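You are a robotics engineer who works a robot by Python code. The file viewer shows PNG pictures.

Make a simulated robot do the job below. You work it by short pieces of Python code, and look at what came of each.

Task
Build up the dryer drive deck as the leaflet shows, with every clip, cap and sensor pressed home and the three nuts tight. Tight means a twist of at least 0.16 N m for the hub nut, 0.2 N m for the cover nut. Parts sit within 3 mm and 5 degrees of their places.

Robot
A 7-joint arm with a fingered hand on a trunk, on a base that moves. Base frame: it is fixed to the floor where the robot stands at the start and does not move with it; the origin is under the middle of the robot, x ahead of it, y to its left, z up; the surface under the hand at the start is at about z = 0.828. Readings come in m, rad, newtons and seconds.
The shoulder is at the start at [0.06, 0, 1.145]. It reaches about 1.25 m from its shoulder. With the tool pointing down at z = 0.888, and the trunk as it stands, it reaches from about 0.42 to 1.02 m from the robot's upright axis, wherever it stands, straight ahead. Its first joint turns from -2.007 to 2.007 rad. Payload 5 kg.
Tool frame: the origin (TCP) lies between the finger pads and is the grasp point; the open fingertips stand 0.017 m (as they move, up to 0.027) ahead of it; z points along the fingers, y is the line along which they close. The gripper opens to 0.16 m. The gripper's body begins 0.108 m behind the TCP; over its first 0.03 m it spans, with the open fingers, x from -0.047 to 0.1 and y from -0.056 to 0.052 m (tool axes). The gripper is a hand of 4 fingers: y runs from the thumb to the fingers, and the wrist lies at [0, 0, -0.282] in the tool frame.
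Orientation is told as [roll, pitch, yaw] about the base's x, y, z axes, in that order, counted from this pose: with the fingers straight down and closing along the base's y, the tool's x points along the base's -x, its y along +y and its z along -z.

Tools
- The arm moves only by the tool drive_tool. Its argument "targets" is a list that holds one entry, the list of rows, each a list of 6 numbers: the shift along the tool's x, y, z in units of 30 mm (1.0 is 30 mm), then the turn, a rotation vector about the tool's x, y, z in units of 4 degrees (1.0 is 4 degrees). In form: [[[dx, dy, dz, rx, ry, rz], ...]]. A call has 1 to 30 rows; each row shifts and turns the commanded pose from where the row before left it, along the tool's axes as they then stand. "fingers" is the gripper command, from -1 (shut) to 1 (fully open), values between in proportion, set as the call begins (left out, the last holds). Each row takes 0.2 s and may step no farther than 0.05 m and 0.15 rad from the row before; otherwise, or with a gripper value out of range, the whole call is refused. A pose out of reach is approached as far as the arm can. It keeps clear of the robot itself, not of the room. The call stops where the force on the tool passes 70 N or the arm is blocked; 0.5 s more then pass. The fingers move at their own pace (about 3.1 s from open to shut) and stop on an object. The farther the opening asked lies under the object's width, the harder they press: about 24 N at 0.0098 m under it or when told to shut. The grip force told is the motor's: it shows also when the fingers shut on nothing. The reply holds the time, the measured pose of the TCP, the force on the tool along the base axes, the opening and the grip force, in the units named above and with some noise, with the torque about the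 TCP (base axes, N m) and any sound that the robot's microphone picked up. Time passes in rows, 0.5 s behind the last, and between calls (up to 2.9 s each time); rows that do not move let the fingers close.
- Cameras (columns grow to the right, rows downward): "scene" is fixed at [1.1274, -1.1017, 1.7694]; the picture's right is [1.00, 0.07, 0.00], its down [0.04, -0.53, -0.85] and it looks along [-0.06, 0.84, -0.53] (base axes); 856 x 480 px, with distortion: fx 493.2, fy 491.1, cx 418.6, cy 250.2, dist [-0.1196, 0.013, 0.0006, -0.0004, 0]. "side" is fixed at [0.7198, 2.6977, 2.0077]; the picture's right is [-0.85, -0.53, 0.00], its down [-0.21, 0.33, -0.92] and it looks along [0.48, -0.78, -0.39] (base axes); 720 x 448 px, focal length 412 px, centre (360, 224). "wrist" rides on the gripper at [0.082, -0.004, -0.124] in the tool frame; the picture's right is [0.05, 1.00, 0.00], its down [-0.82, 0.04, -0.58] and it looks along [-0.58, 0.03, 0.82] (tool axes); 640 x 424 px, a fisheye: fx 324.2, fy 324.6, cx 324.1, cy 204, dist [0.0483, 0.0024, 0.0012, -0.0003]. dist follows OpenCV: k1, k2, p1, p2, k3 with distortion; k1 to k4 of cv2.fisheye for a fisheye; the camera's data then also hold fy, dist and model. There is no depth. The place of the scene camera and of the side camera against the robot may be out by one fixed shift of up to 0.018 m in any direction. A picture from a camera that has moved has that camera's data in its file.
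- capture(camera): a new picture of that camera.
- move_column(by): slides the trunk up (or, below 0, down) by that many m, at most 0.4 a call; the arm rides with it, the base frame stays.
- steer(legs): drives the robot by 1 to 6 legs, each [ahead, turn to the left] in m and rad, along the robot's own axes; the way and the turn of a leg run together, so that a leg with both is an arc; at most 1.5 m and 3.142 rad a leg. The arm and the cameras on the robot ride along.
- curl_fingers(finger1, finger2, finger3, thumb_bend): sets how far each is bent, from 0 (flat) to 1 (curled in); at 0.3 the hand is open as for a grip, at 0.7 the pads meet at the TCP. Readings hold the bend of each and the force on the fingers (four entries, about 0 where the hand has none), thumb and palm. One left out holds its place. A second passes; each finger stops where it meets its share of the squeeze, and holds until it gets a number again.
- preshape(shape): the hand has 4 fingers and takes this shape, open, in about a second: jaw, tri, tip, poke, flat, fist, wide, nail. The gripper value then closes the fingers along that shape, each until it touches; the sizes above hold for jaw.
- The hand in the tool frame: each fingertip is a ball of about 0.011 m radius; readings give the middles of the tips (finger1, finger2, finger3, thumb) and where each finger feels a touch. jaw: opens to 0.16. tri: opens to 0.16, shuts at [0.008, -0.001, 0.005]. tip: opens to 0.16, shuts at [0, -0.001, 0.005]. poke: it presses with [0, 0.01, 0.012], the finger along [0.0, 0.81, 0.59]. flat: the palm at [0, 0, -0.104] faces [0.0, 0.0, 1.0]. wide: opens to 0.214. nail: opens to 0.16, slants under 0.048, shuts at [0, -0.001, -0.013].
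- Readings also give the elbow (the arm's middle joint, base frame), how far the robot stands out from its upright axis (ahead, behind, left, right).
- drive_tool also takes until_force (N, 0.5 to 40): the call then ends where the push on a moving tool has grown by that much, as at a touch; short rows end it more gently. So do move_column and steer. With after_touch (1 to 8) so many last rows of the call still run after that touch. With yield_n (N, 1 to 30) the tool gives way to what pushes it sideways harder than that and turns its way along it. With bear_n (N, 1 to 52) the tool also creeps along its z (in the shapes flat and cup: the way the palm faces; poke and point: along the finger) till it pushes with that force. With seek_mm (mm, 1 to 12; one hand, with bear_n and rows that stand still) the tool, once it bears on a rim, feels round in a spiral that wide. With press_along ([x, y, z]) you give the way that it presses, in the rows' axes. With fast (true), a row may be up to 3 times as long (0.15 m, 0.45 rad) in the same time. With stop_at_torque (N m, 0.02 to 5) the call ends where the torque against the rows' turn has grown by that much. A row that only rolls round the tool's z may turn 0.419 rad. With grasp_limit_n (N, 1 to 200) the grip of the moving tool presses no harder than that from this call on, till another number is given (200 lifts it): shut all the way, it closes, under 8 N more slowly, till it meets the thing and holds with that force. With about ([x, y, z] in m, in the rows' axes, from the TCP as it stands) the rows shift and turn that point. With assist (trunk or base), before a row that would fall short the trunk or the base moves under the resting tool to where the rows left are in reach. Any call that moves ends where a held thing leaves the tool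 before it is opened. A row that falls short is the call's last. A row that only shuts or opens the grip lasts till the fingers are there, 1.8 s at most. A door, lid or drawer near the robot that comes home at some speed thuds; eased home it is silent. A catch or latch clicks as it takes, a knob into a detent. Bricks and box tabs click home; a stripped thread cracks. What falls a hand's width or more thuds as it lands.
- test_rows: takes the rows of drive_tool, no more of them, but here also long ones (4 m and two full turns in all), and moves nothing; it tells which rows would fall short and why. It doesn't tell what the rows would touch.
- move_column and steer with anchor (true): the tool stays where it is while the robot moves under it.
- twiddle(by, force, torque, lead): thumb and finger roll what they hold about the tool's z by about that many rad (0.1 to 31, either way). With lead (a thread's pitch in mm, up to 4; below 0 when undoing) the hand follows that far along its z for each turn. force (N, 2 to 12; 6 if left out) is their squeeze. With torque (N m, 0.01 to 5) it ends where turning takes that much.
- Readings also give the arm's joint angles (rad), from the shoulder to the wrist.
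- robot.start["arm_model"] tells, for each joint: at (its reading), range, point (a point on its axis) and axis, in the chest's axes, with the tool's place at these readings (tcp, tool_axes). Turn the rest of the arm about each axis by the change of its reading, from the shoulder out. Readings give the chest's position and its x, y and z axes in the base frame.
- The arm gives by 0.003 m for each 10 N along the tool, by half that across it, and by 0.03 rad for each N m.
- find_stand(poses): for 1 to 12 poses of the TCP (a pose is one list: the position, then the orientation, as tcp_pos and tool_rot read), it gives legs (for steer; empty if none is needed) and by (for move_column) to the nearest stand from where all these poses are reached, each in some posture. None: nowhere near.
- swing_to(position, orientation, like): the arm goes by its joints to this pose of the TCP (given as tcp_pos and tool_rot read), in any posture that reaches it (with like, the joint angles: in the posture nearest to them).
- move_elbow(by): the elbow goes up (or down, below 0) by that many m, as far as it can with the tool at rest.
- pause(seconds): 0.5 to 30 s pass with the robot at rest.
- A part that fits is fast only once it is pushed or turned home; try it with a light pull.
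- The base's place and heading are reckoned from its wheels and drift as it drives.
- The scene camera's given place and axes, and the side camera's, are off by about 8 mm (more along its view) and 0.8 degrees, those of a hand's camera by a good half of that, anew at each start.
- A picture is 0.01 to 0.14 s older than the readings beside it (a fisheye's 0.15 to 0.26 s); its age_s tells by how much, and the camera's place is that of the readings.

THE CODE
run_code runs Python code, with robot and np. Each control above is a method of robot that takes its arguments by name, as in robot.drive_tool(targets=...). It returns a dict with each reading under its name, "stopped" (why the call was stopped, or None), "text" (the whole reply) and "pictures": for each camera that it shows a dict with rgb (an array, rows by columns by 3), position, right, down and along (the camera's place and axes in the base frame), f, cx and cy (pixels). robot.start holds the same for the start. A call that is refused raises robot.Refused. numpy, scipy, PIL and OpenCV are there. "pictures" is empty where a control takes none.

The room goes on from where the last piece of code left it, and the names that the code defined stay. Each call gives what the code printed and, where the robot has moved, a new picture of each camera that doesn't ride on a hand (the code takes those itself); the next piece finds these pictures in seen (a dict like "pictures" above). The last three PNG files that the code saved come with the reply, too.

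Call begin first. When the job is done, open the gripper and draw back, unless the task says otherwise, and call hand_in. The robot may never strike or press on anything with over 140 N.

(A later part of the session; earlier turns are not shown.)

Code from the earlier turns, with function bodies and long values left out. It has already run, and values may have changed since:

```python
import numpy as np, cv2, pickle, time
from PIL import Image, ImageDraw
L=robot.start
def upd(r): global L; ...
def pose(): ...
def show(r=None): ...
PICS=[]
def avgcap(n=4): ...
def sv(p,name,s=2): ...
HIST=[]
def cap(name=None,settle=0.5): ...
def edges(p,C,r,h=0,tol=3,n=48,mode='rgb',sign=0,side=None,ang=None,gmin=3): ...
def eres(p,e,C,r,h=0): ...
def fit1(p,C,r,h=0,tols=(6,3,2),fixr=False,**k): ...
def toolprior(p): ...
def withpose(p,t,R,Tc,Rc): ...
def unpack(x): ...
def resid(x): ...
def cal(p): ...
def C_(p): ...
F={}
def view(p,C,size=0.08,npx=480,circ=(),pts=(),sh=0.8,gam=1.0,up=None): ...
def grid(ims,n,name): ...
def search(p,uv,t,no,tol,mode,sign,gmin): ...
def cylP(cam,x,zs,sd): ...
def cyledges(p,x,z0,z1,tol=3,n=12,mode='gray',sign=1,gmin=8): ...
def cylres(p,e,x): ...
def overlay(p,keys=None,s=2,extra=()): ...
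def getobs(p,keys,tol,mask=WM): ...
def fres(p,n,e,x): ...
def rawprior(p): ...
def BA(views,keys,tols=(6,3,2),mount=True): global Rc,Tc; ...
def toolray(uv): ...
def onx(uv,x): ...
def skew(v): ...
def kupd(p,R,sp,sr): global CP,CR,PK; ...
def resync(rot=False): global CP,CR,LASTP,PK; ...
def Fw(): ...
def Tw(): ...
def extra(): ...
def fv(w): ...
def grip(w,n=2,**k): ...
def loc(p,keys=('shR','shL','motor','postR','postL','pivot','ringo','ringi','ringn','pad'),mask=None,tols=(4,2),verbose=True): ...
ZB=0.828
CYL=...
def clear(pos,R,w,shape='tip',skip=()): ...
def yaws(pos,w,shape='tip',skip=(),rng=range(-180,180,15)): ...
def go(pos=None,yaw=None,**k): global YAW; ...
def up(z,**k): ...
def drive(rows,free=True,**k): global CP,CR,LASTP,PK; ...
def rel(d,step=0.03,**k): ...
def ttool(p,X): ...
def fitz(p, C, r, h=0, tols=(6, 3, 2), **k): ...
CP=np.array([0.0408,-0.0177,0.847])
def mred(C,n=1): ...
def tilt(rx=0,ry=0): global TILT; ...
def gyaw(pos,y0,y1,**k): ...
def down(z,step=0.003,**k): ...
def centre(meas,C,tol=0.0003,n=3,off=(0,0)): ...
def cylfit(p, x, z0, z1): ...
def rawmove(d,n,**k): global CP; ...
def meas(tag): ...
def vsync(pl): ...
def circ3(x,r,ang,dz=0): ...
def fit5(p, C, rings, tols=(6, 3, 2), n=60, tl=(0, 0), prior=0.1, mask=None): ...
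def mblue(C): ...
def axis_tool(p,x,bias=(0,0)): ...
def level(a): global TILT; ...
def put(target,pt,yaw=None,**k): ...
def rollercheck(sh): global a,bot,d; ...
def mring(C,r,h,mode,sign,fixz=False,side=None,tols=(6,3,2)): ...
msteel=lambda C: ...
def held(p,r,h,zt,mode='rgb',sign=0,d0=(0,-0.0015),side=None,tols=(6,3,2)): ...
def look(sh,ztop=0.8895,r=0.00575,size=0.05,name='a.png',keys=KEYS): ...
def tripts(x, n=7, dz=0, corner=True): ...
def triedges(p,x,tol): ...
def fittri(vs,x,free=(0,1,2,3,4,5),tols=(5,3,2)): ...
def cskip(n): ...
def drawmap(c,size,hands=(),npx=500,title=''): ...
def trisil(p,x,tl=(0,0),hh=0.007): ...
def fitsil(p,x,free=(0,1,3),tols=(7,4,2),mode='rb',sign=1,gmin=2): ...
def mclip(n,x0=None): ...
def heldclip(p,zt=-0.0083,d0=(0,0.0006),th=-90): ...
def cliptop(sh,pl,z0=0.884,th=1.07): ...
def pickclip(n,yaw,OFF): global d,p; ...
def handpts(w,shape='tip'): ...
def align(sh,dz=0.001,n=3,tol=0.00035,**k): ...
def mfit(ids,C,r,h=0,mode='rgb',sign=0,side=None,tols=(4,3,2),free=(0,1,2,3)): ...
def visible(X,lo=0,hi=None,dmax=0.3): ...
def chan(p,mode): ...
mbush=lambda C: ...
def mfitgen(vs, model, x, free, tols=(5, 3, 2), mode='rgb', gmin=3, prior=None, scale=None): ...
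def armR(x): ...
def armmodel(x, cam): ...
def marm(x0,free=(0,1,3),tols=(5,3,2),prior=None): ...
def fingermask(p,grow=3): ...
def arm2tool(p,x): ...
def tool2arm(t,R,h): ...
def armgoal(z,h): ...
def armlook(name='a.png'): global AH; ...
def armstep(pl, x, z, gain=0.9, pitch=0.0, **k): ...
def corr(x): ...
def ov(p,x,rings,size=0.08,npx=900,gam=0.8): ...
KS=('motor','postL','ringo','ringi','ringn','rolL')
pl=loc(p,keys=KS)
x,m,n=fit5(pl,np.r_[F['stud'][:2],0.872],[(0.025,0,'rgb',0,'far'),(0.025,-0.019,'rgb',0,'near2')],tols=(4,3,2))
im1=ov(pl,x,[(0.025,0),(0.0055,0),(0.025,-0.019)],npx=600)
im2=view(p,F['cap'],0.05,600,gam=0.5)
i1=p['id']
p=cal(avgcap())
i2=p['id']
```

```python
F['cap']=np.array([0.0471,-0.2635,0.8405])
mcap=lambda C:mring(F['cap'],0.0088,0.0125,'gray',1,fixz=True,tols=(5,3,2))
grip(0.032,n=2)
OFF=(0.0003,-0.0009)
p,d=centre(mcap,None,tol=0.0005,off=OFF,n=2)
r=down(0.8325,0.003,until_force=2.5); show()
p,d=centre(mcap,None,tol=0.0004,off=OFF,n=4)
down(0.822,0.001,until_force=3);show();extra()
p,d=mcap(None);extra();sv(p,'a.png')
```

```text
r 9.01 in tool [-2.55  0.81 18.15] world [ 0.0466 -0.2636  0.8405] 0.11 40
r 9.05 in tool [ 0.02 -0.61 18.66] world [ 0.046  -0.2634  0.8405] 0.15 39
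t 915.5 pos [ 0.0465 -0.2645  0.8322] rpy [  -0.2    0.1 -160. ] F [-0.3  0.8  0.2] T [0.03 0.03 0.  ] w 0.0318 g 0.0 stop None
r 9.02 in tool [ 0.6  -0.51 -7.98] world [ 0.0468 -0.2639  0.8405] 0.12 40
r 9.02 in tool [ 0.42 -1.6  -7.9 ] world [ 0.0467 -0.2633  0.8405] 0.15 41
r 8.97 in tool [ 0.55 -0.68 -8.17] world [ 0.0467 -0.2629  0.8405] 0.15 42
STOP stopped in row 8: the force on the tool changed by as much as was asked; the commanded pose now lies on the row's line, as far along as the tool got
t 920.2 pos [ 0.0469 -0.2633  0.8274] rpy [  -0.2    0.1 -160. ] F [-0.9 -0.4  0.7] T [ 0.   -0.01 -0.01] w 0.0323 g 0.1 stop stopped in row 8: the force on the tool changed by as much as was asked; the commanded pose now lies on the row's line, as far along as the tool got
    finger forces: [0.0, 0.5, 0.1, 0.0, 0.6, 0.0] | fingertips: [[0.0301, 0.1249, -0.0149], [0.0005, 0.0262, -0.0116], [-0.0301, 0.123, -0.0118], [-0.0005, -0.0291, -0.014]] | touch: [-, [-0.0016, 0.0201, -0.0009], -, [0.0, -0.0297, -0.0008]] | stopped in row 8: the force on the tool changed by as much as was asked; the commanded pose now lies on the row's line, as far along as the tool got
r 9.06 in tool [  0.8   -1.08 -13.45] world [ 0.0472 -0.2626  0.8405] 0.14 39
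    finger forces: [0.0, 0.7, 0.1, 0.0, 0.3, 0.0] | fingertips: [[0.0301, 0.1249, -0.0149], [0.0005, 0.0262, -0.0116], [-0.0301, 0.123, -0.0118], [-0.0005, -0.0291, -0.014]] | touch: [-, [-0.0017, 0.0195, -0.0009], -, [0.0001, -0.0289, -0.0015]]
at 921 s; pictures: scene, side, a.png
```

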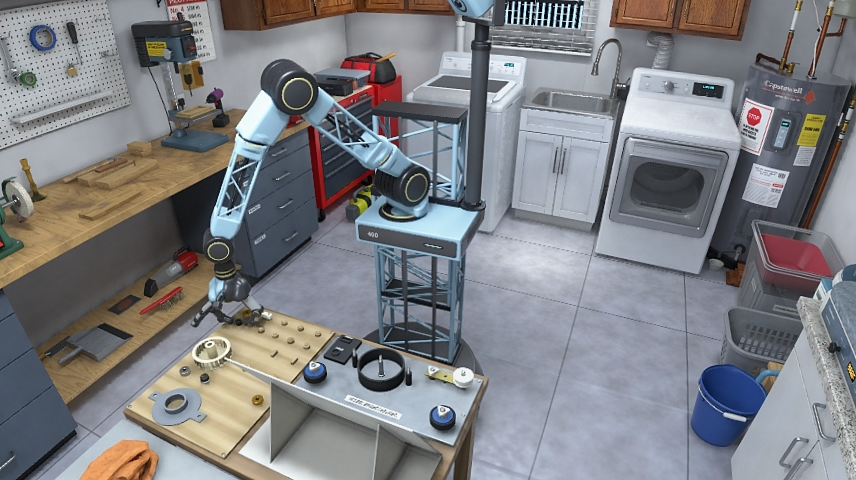

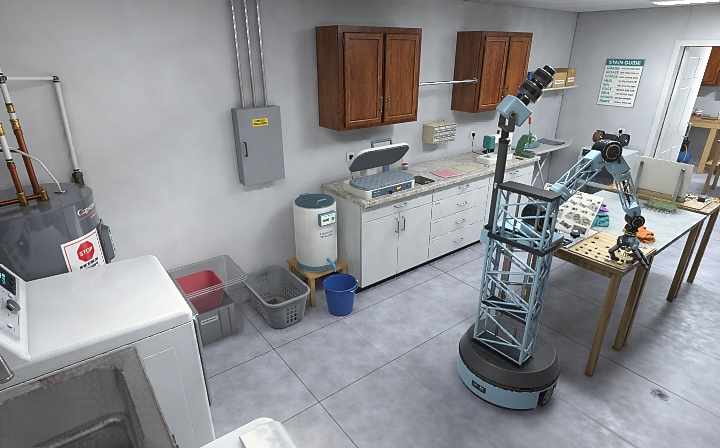

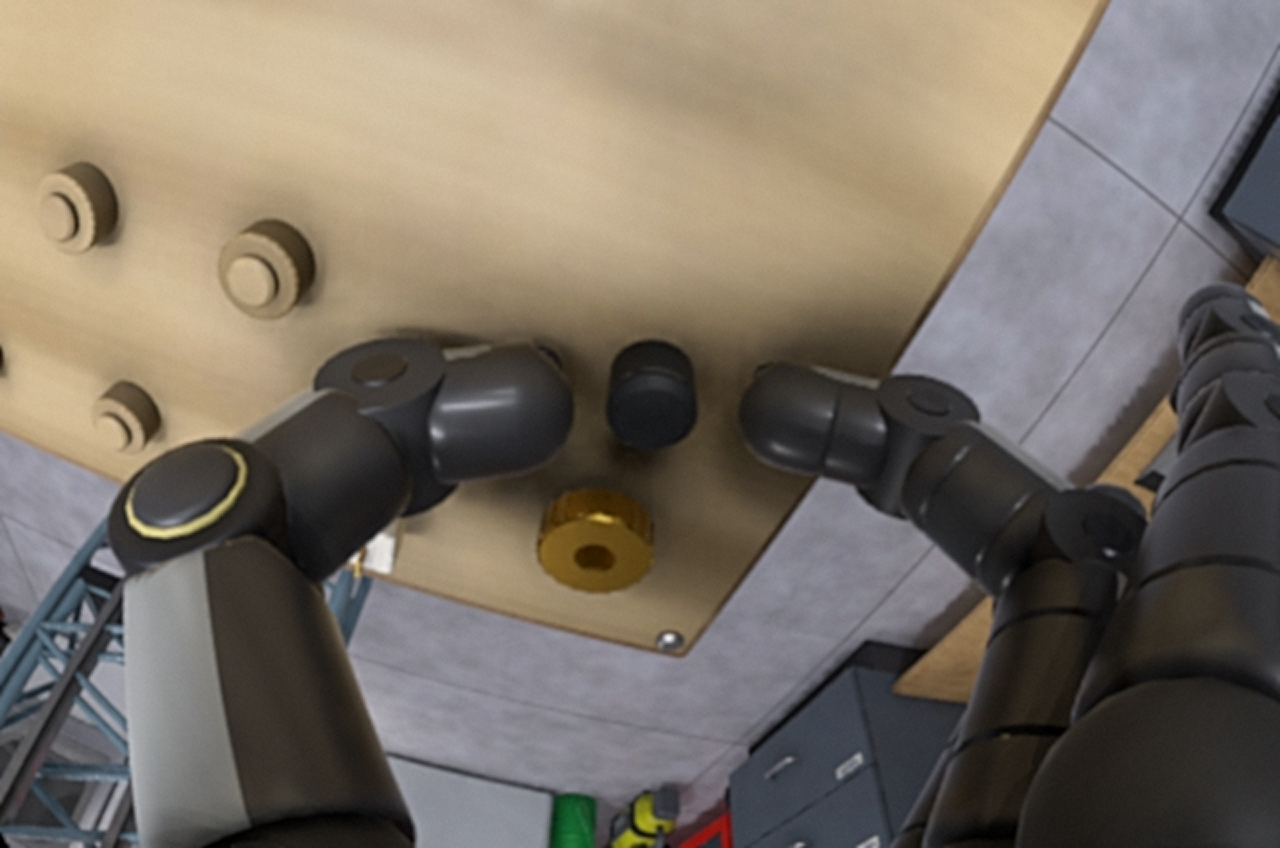

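```python
w=p['Rt']@[0.0005,0,0]
rel([w[0],w[1],-0.001],free=False)
drive([[0]*6]*8,fingers=-1,grasp_limit_n=3.5,free=False); show(); extra()
p0=cal(cap(settle=0))
rel([0,0,0.012],step=0.004); upd(robot.pause(seconds=0.6)); show(); extra()
p=cal(avgcap())
grid([view(q,q['t']+q['Rt']@[0,0,-0.008],0.05,600,gam=0.5) for q in(p0,p)],2,'a.png')
```

```text
t 923.2 pos [ 0.0473 -0.2623  0.826 ] rpy [  -0.2    0.1 -160. ] F [ 0.2 -0.2  2.8] T [-0.01  0.02 -0.02] w 0.014 g 3.3 stop None
    finger forces: [0.0, 3.8, 0.0, 0.1, 4.1, 0.0] | fingertips: [[0.0303, 0.1089, -0.0024], [0.0004, 0.0163, -0.0122], [-0.0302, 0.1097, -0.0026], [0.0, -0.0208, -0.0137]] | touch: [-, [-0.0015, 0.0089, -0.0102], -, [-0.0003, -0.0127, -0.0112]]
t 924.9 pos [ 0.0459 -0.2638  0.8367] rpy [  -0.2    0.1 -160. ] F [-0.4  0.4 -0.1] T [-0.02 -0.01  0.04] w 0.0137 g 3.5 stop None
    finger forces: [0.0, 3.0, 0.0, 0.1, 2.9, 0.0] | fingertips: [[0.0302, 0.1079, -0.0031], [0.0004, 0.0163, -0.0122], [-0.0303, 0.1153, -0.006], [0.0, -0.0208, -0.0137]] | touch: [-, [-0.0005, 0.0075, -0.0133], -, [0.0001, -0.0108, -0.0141]]
at 925 s; pictures: scene, side, a.png
```

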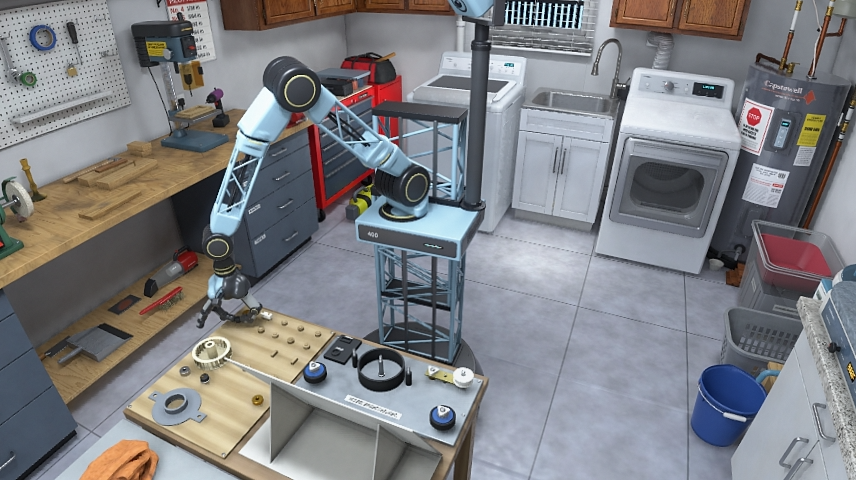

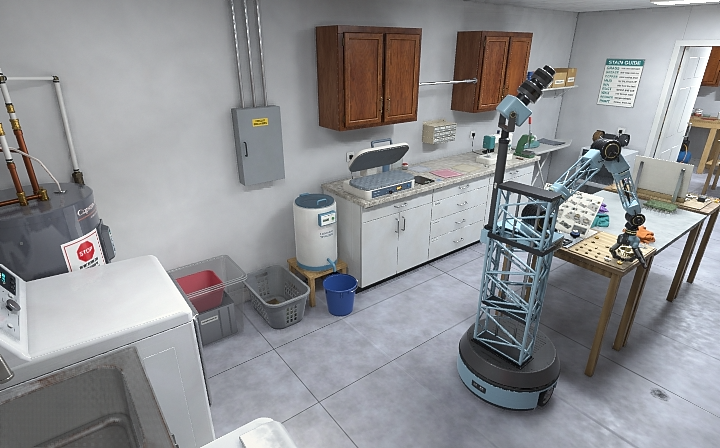

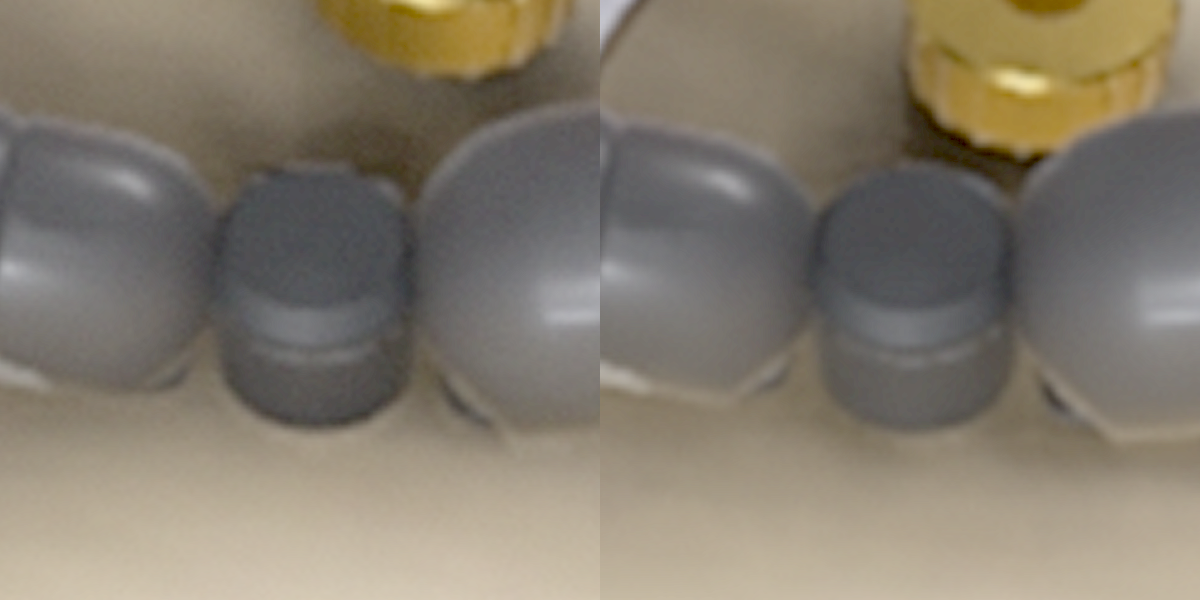

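```python
CYL.pop('cap',None)
d=held(p,0.009,0.0125,-0.0143,mode='gray',sign=1,d0=(0,-0.0015),side='near',tols=(4,2))
e=fit1(p,p['t']+p['Rt']@[0,-0.0015,-0.0143],0.009,0.0125,mode='gray',sign=1,side='near',tols=(4,2),fixr=True); print(ttool(p,np.r_[e['x'][:2],(p['t']+p['Rt']@[0,-0.0015,-0.0143])[2]])*1000,len(e['res']))
yaws([-0.003,0.43,0.872],0.03,'nail',skip=('stud','pul'),rng=range(-180,105,15))
up(0.935)
go([0.03,0.05,0.94],yaw=-80)
go([-0.003,0.43,0.935],yaw=-15); 
go([-0.003,0.431,0.918]); show(); extra()
p=cal(avgcap()); sv(p,'w.png')
Image.fromarray(view(p,[-0.003,0.43,0.8855],0.07,800,gam=0.8,circ=[[*F['stud'],0.005]])).save('a.png')
```

```text
held r 8.75 [  0.52  -1.38 -14.3 ] 0.14 23
[  0.2108  -1.3198 -14.3   ] 23
-180:-2(postL) -165:1(postL) -150:-6(postL) -135:7(postL) -120:-1(rolL) -105:-12(shL) -90:-3(rolL) -75:-12(shL) -60:-4(rolL) -45:22 -30:24 -15:21 0:20 15:21 30:23 45:25 60:25 75:26 90:26
t 932.9 pos [-0.0051  0.4305  0.9183] rpy [  0.1   0.2 -15. ] F [-0.2  0.2 -0.9] T [-0.03 -0.02 -0.02] w 0.0135 g 3.3 stop None
    finger forces: [0.1, 2.8, 0.0, 0.0, 2.9, 0.0] | fingertips: [[0.0302, 0.1079, -0.0031], [0.0004, 0.0163, -0.0122], [-0.0303, 0.1153, -0.006], [0.0, -0.0208, -0.0137]] | touch: [-, [-0.0011, 0.007, -0.0113], -, [-0.0003, -0.0097, -0.0137]]
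at 933 s; pictures: scene, side, w.png, a.png
```

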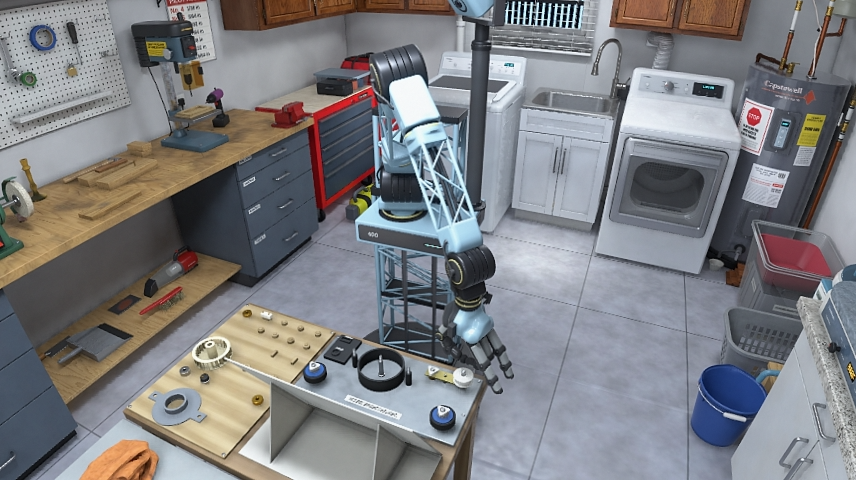

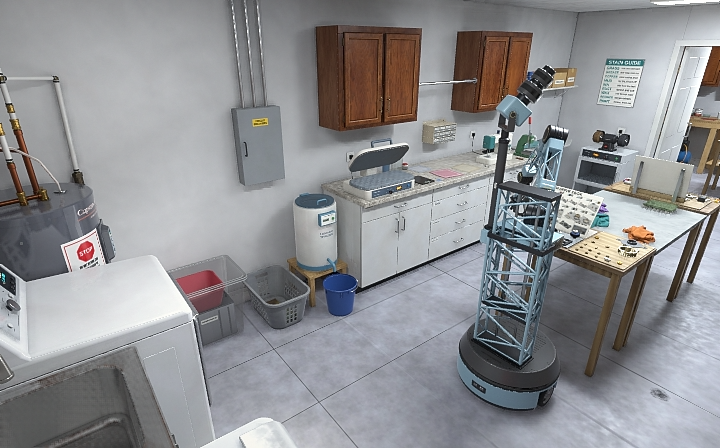

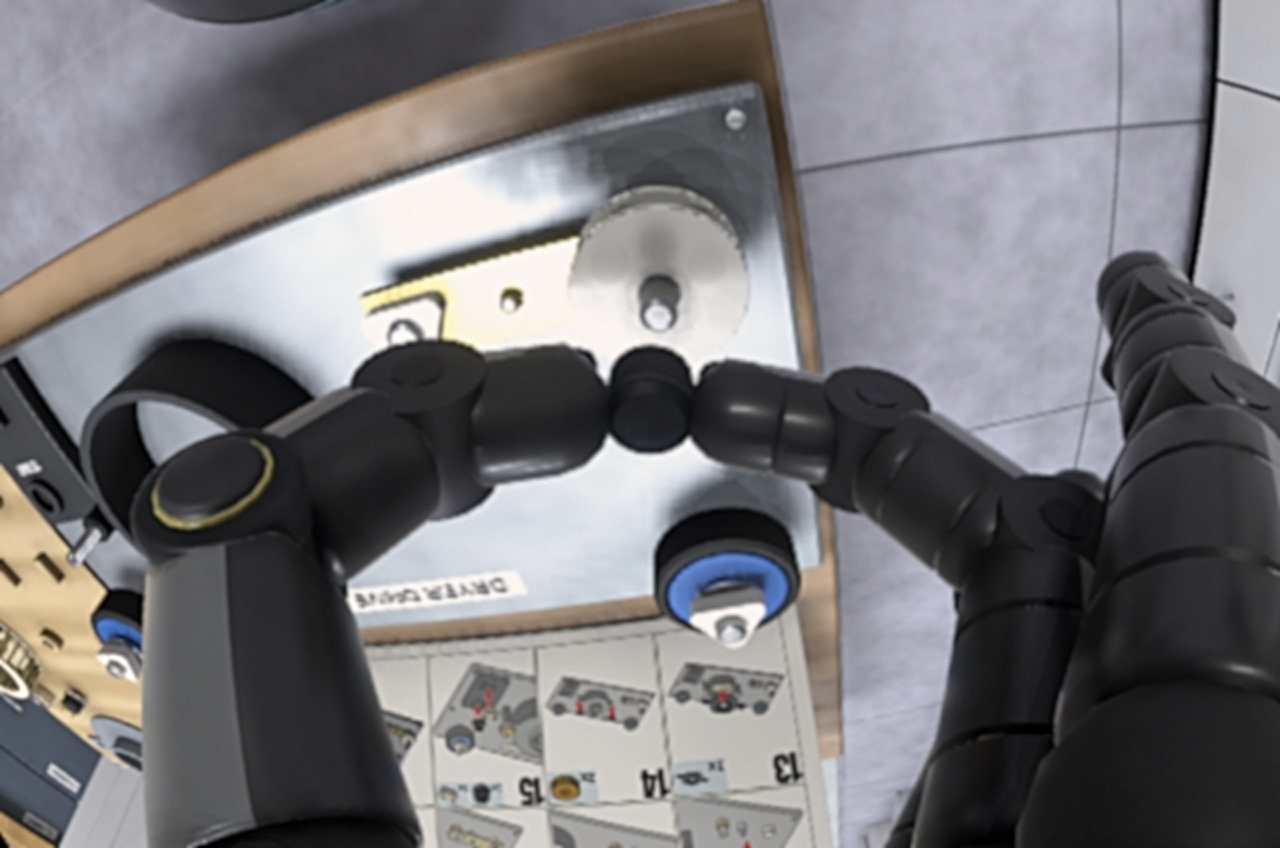

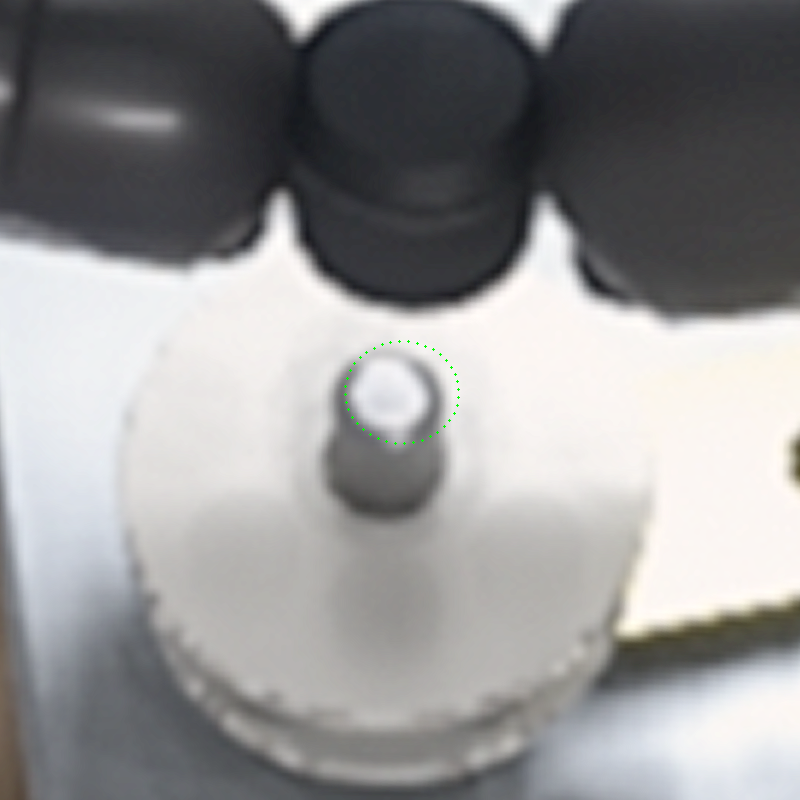

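```python
def heldcap(p):
    C=p['t']+p['Rt']@[0,-0.0015,-0.0143]
    e=fit1(p,C,0.009,0.0125,mode='gray',sign=1,tols=(4,2),fixr=True);d=ttool(p,np.r_[e['x'][:2],C[2]]);print('cap',(d*1000).round(2),len(e['res']),np.median(abs(e['res'])).round(2));return d
def mstud(p):
    e=fit1(p,np.r_[F['stud'][:2],0.8845],0.0049,0.0,mode='gray',sign=1,side='far',tols=(4,2),fixr=True)
    e2=fit1(p,np.r_[F['stud'][:2],0.8725],0.0055,0.0,mode='gray',sign=1,side='near',tols=(4,2),fixr=True)
    print('stud',e['x'],len(e['res']),np.median(abs(e['res'])).round(2),'bore',e2['x'],len(e2['res']))
    return np.r_[e['x'][:2],0.8845],np.r_[e2['x'][:2],0.8725]
F['stud'][:2]=[-0.003,0.431]
for i in range(3):
    p=cal(avgcap(3));d=heldcap(p);s,b=mstud(p)
    HD=np.array([d[0],d[1],-0.0018]);W=p['t']+p['Rt']@HD;e=(s-W)*[1,1,0];print('err',e*1000,'CP',CP,p['t'])
    if np.linalg.norm(e)<0.0003: break
    rel(e*0.9-[0,0,0.001])
Image.fromarray(view(p,s,0.04,800,gam=0.8,circ=[[*s,0.0049],[*b,0.0055],[*W,0.009]])).save('a.png')
```

```text
cap [  0.06  -1.34 -14.3 ] 41 0.15
stud [-0.0019  0.4309  0.0049] 25 0.17 bore [-0.0033  0.4314  0.0055] 23
err [ 2.7871  1.5726 -0.    ] CP [-0.0039  0.4308  0.9182] [-0.0043  0.4306  0.9184]
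cap [  0.06  -1.36 -14.3 ] 42 0.16
stud [-0.0021  0.4306  0.0049] 25 0.18 bore [-0.0033  0.4311  0.0055] 22
err [ 0.7503  0.479  -0.    ] CP [-0.0019  0.4318  0.9173] [-0.0025  0.4314  0.9174]
cap [  0.06  -1.36 -14.3 ] 42 0.18
stud [-0.0021  0.4309  0.0049] 25 0.17 bore [-0.0032  0.4313  0.0055] 23
err [-0.2825 -0.0633 -0.    ] CP [-0.0013  0.4322  0.9162] [-0.0014  0.4322  0.9161]
at 936 s; pictures: scene, side, a.png
```

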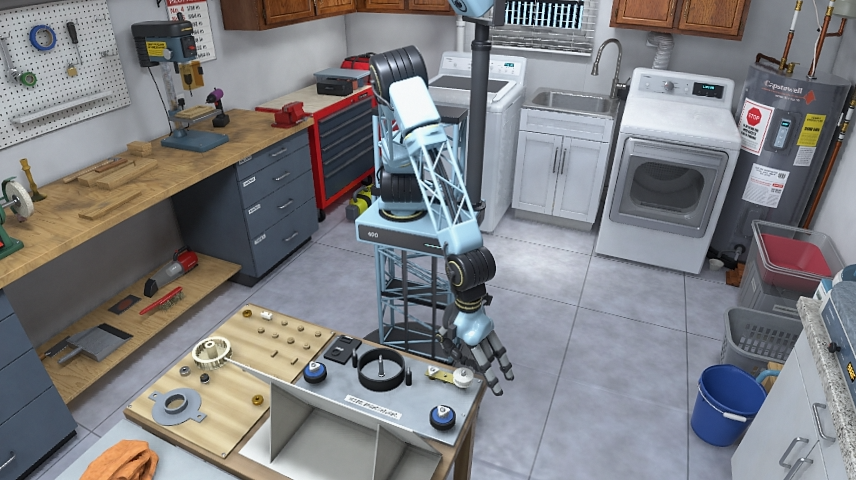

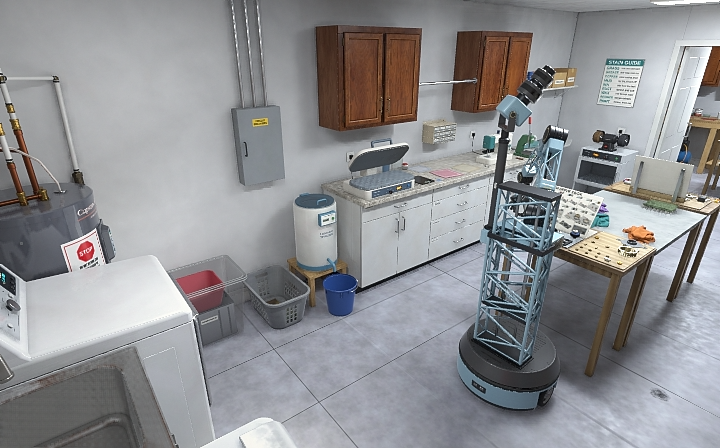

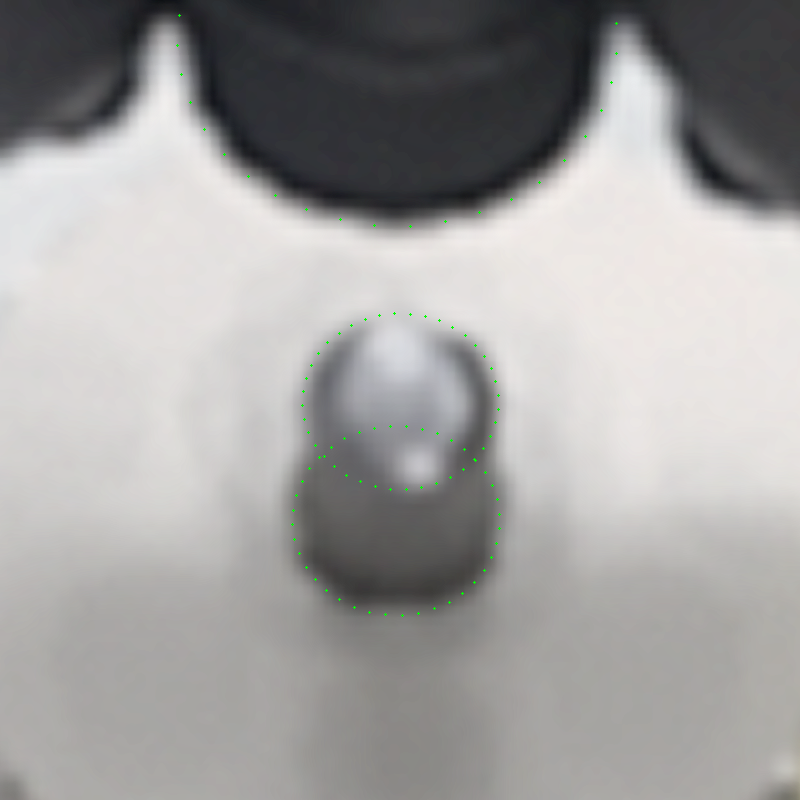

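```python
rel([-0.0008,0.0002,0])
down(0.8885,step=0.005); show()
p=cal(cap()); d=heldcap(p)
x,m,n=fit5(p,np.r_[-0.0033,0.4313,0.8725],[(0.025,-0.019,'rgb',0,'near2')],tols=(4,3,2),prior=0.002); print(x,m,n, p['t']+p['Rt']@HD)
im1=view(p,p['t']+p['Rt']@HD,0.06,600,gam=0.7)
for i in range(8):
    r=rel([0,0,-0.002],step=0.001,until_force=4,free=False); show()
    if 'heard' in L['text']: extra()
    if r['stopped'] or Fw()[2]>3 or 'heard' in L['text'] or CP[2]<0.872: break
extra()
p=cal(cap()); d=heldcap(p)
grid([im1,view(p,p['t']+p['Rt']@HD,0.06,600,gam=0.7)],2,'a.png')
```

```text
t 937.9 pos [-0.0016  0.4322  0.8888] rpy [  0.1   0.2 -15. ] F [ 0.1  0.8 -0.3] T [-0.02 -0.02  0.01] w 0.0135 g 3.3 stop None
cap [  0.13  -1.32 -14.3 ] 41 0.11
[-0.0037  0.4309  0.8744  0.     -0.    ] 0.056114065885811394 19 [-0.0029  0.4313  0.8903]
t 939.4 pos [-0.0013  0.4322  0.885 ] rpy [  0.1   0.2 -15. ] F [ 0.4  0.4 -1. ] T [-0.02 -0.02  0.03] w 0.0135 g 3.7 stop None
t 940.5 pos [-0.0045  0.4319  0.884 ] rpy [  0.1   0.2 -15. ] F [ 0.4 -0.4  1.3] T [ 0.02 -0.02 -0.02] w 0.0135 g 3.0 stop None
t 941.3 pos [-0.0046  0.4327  0.8838] rpy [  0.1   0.2 -15. ] F [-0.2 -1.6  0.5] T [-0.04 -0.    0.  ] w 0.0134 g 3.8 stop None
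t 942.2 pos [-0.0032  0.432   0.8811] rpy [  0.1   0.2 -15. ] F [ 0.7 -1.  -0.4] T [ 0.03  0.01 -0.01] w 0.0134 g 4.1 stop None
t 943.1 pos [-0.0036  0.4317  0.8772] rpy [  0.1   0.2 -15. ] F [ 1.   0.5 -0.3] T [-0.04  0.03  0.03] w 0.0134 g 3.0 stop None
t 943.9 pos [-0.0035  0.431   0.876 ] rpy [  0.1   0.2 -15. ] F [ 0.2 -0.2  0. ] T [-0.01 -0.    0.  ] w 0.0134 g 3.6 stop None
t 944.8 pos [-0.003   0.4309  0.8734] rpy [  0.1   0.2 -15. ] F [ 0.4 -0.4  1.5] T [ 0.02  0.03 -0.02] w 0.0134 g 3.9 stop None
STOP stopped in row 3: the force on the tool changed by as much as was asked; the commanded pose now lies on the row's line, as far along as the tool got
t 946.2 pos [-0.0034  0.4309  0.873 ] rpy [  0.1   0.2 -15. ] F [-0.5 -0.4  1.9] T [0.   0.02 0.01] w 0.0136 g 3.3 stop stopped in row 3: the force on the tool changed by as much as was asked; the commanded pose now lies on the row's line, as far along as the tool got
    finger forces: [0.0, 3.4, 0.0, 0.0, 3.9, 0.0] | fingertips: [[0.0302, 0.1079, -0.0031], [0.0004, 0.0163, -0.0122], [-0.0303, 0.1153, -0.006], [0.0, -0.0208, -0.0137]] | touch: [-, [-0.0008, 0.008, -0.0116], -, [0.0006, -0.0114, -0.0126]] | stopped in row 3: the force on the tool changed by as much as was asked; the commanded pose now lies on the row's line, as far along as the tool got
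cap [ -0.46  -1.35 -14.3 ] 42 0.26
at 947 s; pictures: scene, side, a.png
```

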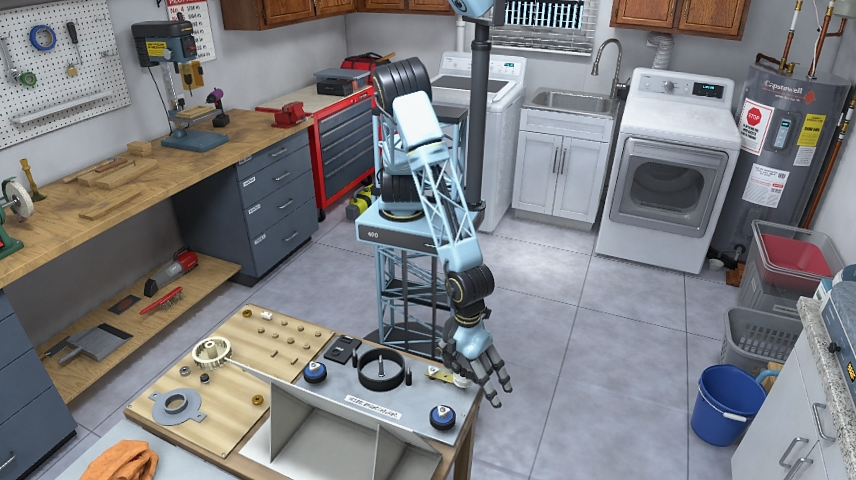

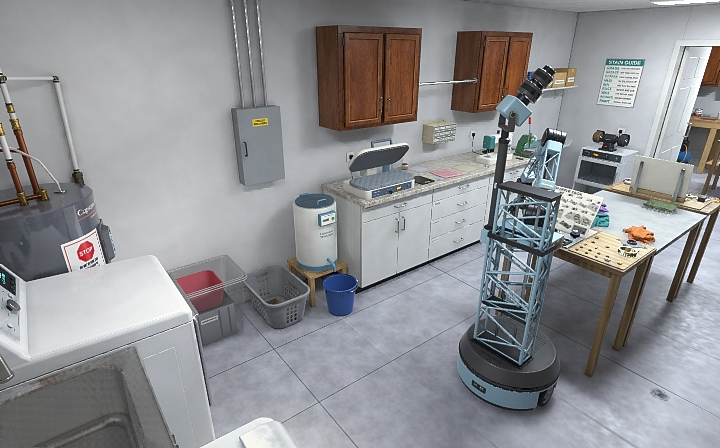

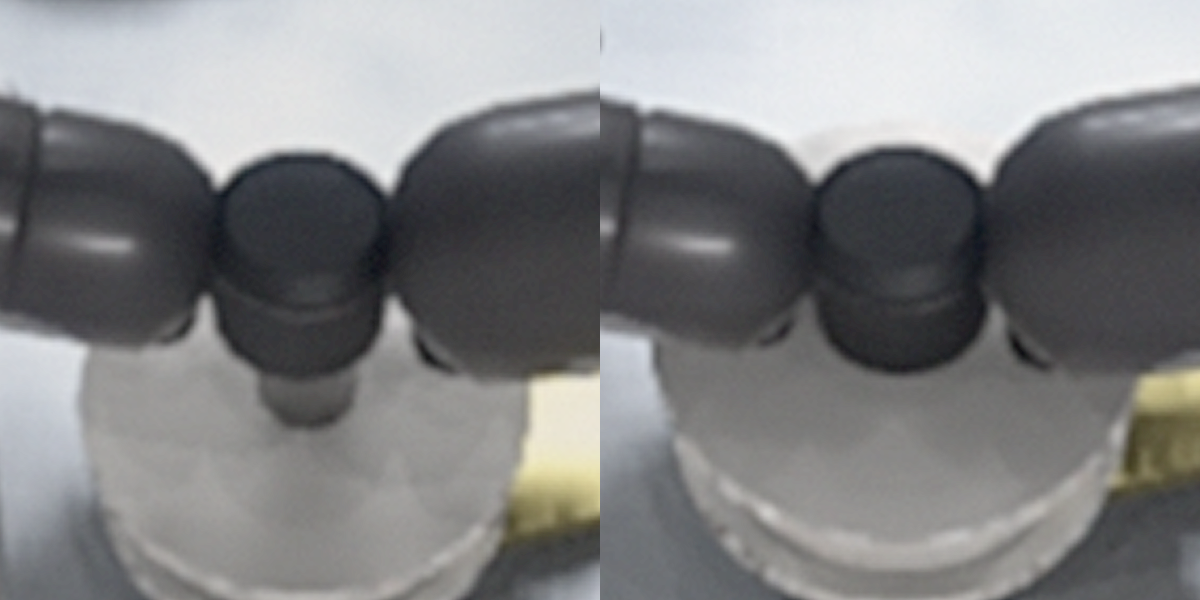

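```python
rel([0,0,0.001],free=False)
grip(0.034,n=4,grasp_limit_n=200,free=False); show(); extra()
rel([0,0,0.026],step=0.005); 
p=cal(avgcap(3)); 
def mcapon(p,zt=0.8885):
    e=fit1(p,np.r_[-0.0035,0.431,zt],0.009,0.0125,mode='gray',sign=1,tols=(4,2),fixr=True);print('cap on stud',e['x'],np.median(abs(e['res'])).round(2),len(e['res']));return np.r_[e['x'][:2],zt]
c=mcapon(p)
x,m,n=fit5(p,np.r_[-0.0033,0.4313,0.8725],[(0.025,-0.019,'rgb',0,'near2'),(0.025,0,'rgb',0,'far')],tols=(4,3,2),prior=0.002); print(x,m,n)
pb=p
im1=view(p,c,0.07,600,gam=0.7,circ=[[*c,0.009]])
drive([[0]*6]*6,fingers=-1); show(); extra()
tp=np.array(L['fingertips']);mid=(tp[1]+tp[3])/2+[0,0.0005,0]
put([c[0],c[1],0.905],mid); show()
r=down(0.872,step=0.001,until_force=4,free=False); show(); extra()
p=cal(cap())
grid([im1,view(p,c,0.07,600,gam=0.7)],2,'a.png')
```

```text
t 949.2 pos [-0.0033  0.4312  0.8739] rpy [  0.1   0.2 -15. ] F [-1.1 -0.3  0.5] T [-0.01 -0.    0.03] w 0.0344 g 0.1 stop None
    finger forces: [0.1, 0.0, 0.0, 0.0, 0.1, 0.0] | fingertips: [[0.0301, 0.1239, -0.0147], [-0.0002, 0.0281, -0.0121], [-0.0305, 0.1251, -0.0151], [-0.0005, -0.0302, -0.0138]]
cap on stud [-0.0032  0.4311  0.009 ] 0.11 48
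[-0.0044  0.431   0.8748 -0.0007  0.0001] 0.20622019230481678 46
t 954.3 pos [-0.0032  0.4329  0.8999] rpy [  0.1   0.2 -15. ] F [-0.7 -0.  -0.8] T [0.   0.02 0.01] w 0.0 g 23.7 stop None
    finger forces: [0.0, 0.0, 0.1, 0.0, 0.0, 0.0] | fingertips: [[0.0298, 0.1003, 0.0022], [0.0001, 0.0047, -0.0132], [-0.0304, 0.1, 0.0023], [0.0001, -0.0111, -0.0148]]
t 955.0 pos [-0.0046  0.4323  0.8898] rpy [  0.1   0.2 -15. ] F [-0.1  0.4 -0.1] T [ 0.01 -0.05 -0.01] w 0.0 g 24.5 stop None
STOP stopped in row 5: the force on the tool changed by as much as was asked; the commanded pose now lies on the row's line, as far along as the tool got
t 956.5 pos [-0.0019  0.4333  0.8896] rpy [  0.1   0.2 -15. ] F [-0.  -0.2  1.7] T [-0.02 -0.02  0.01] w 0.0 g 24.4 stop stopped in row 5: the force on the tool changed by as much as was asked; the commanded pose now lies on the row's line, as far along as the tool got
    finger forces: [0.1, 0.0, 0.0, 0.1, 0.0, 0.0] | fingertips: [[0.0306, 0.0955, 0.0037], [0.0001, 0.0047, -0.0132], [-0.0299, 0.0941, 0.0051], [0.0001, -0.0111, -0.0148]] | stopped in row 5: the force on the tool changed by as much as was asked; the commanded pose now lies on the row's line, as far along as the tool got
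at 957 s; pictures: scene, side, a.png
```

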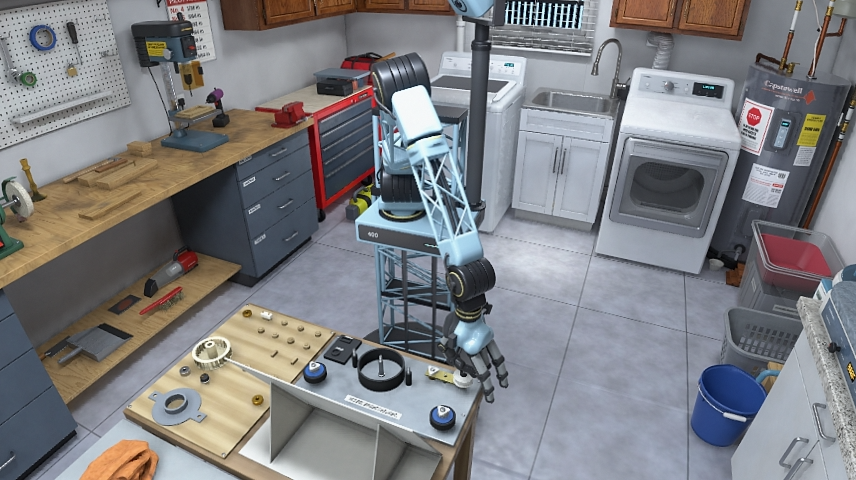

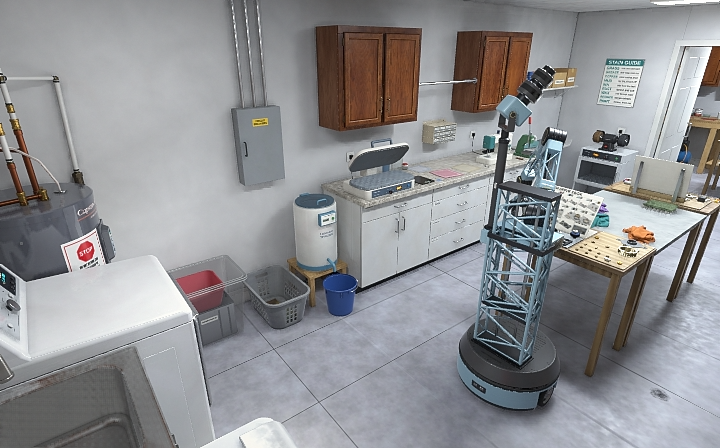

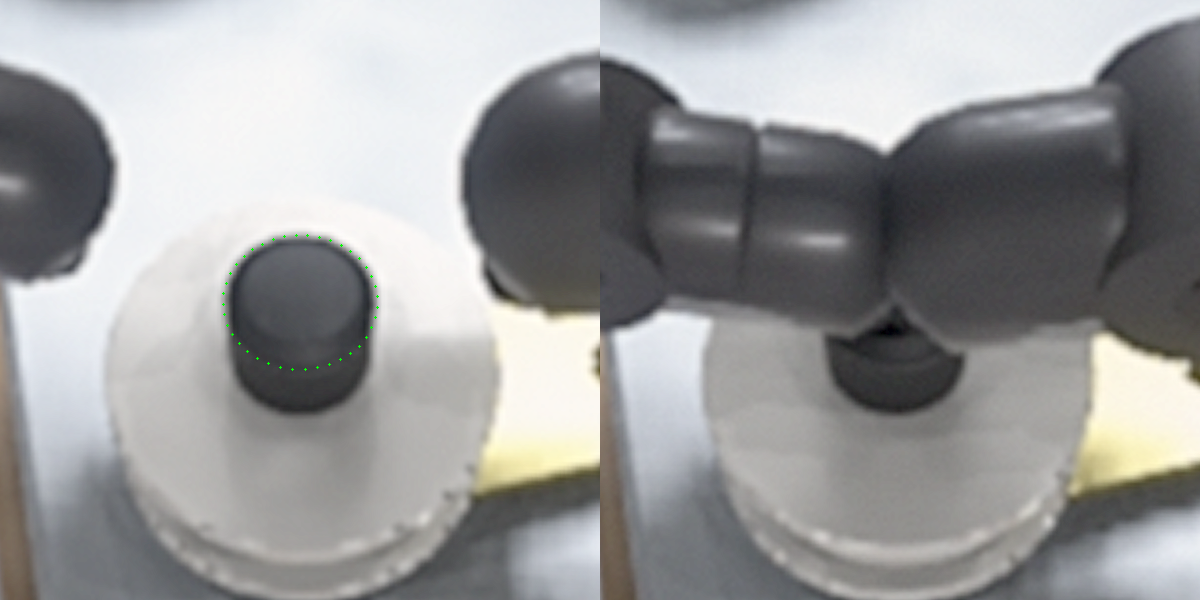

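```python
def press(Fmax,step=0.001,n=16,stop_on_sound=True):
    for i in range(n):
        r=drive([[0,0,step/0.03,0,0,0],[0]*6,[0]*6],free=False)
        p_,_=pose();f=Fw();t=L['text'];h=t[t.find('heard'):][:30].split('\n')[0] if 'heard' in t else ''
        print(f"CPz {CP[2]:.4f} z {p_[2]:.4f} F {f.round(1)} tips {np.array(L['fingertips'])[[1,3],1:].round(4).tolist()} {h} {r['stopped'] or ''}")
        if f[2]>Fmax or r['stopped'] or (h and stop_on_sound): break
press(25)
p=cal(cap())
Image.fromarray(view(p,c,0.07,600,gam=0.7)).save('a.png')
```

```text
CPz 0.8886 z 0.8896 F [ 0.3 -0.6  3.6] tips [[0.0047, -0.0132], [-0.0111, -0.0148]]  
CPz 0.8876 z 0.8894 F [-0.1 -1.1  5.6] tips [[0.0047, -0.0132], [-0.0111, -0.0148]]  
CPz 0.8866 z 0.8892 F [-0.3 -1.2  8.3] tips [[0.0047, -0.0132], [-0.0111, -0.0148]]  
CPz 0.8856 z 0.8892 F [-0.5 -1.9  8. ] tips [[0.0047, -0.0132], [-0.0111, -0.0148]]  
CPz 0.8846 z 0.8888 F [-0.9 -1.4 10.3] tips [[0.0047, -0.0132], [-0.0111, -0.0148]] heard: snap
at 961 s; pictures: scene, side, a.png
```

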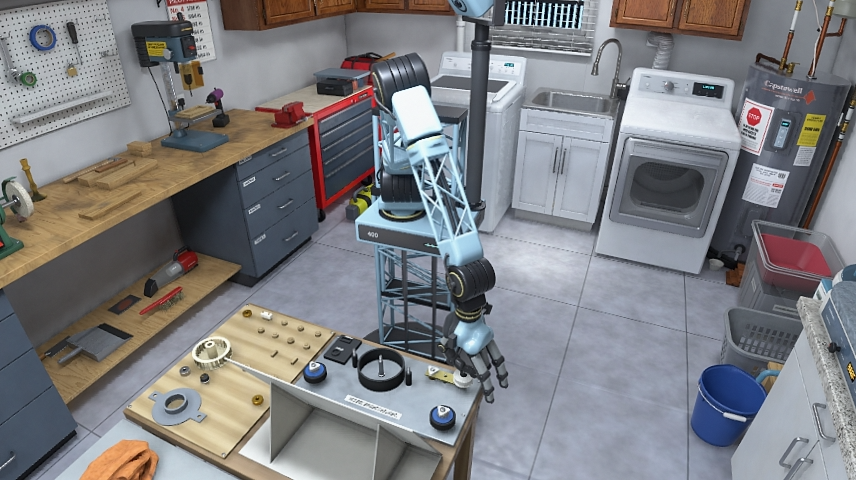

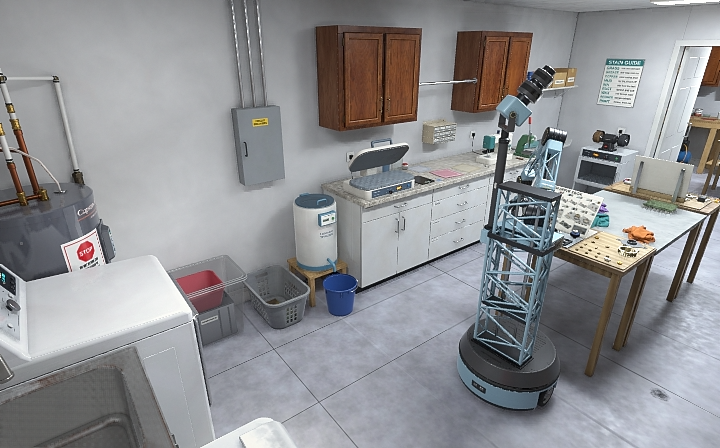

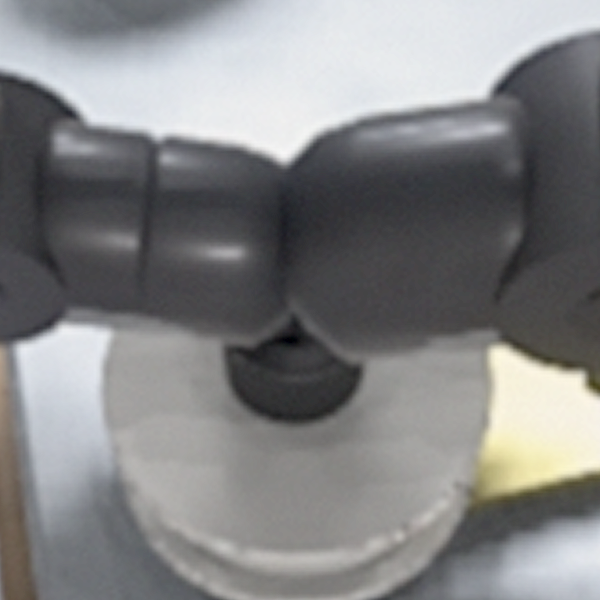

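```python
press(15,stop_on_sound=False)
rel([0,0,0.012],step=0.003,free=False); rel([0,0,0.008]); grip(0.06,n=4)
p=cal(avgcap(3)); c=mcapon(p,0.8878)
im1=view(p,c,0.07,500,gam=0.7)
CYL['stud']=(-0.003,0.431,0.009,0.890)
up(0.945)
go([0.046,0.2247,0.945],yaw=-15)
go([0.066,0.22,0.915]);show()
p=cal(avgcap(4)); im2=view(p,[0.046,0.2247,0.872],0.08,500,gam=0.6); m1=p['id']
up(0.945);go([0.046,0.2047,0.945],yaw=-100);go([0.046,0.2047,0.92])
p=cal(avgcap(4)); im3=view(p,[0.046,0.2247,0.872],0.08,500,gam=0.6); m2=p['id']
up(0.945)
go([0.12,-0.1,0.945])
go([0.1889,-0.2296-0.03,0.945]);go([0.1889,-0.2296-0.03,0.905])
p=cal(avgcap(4)); im4=view(p,[0.1889,-0.2296,0.87],0.05,500,gam=1.3); sv(p,'w.png'); w1=p['id']
grid([im1,im2,im3,im4],2,'a.png')
```

```text
CPz 0.8836 z 0.8887 F [-0.8 -1.6 13.5] tips [[0.0047, -0.0132], [-0.0111, -0.0148]]  
CPz 0.8826 z 0.8884 F [-1.2 -1.9 15.4] tips [[0.0049, -0.0141], [-0.0106, -0.0168]]  
cap on stud [-0.0027  0.4311  0.009 ] 0.14 48
t 970.1 pos [0.0671 0.2212 0.9149] rpy [ -0.1   0.1 -15.1] F [ 0.1 -0.8 -0.2] T [ 0.01  0.   -0.01] w 0.0599 g 0.1 stop None
at 981 s; pictures: scene, side, w.png, a.png
```

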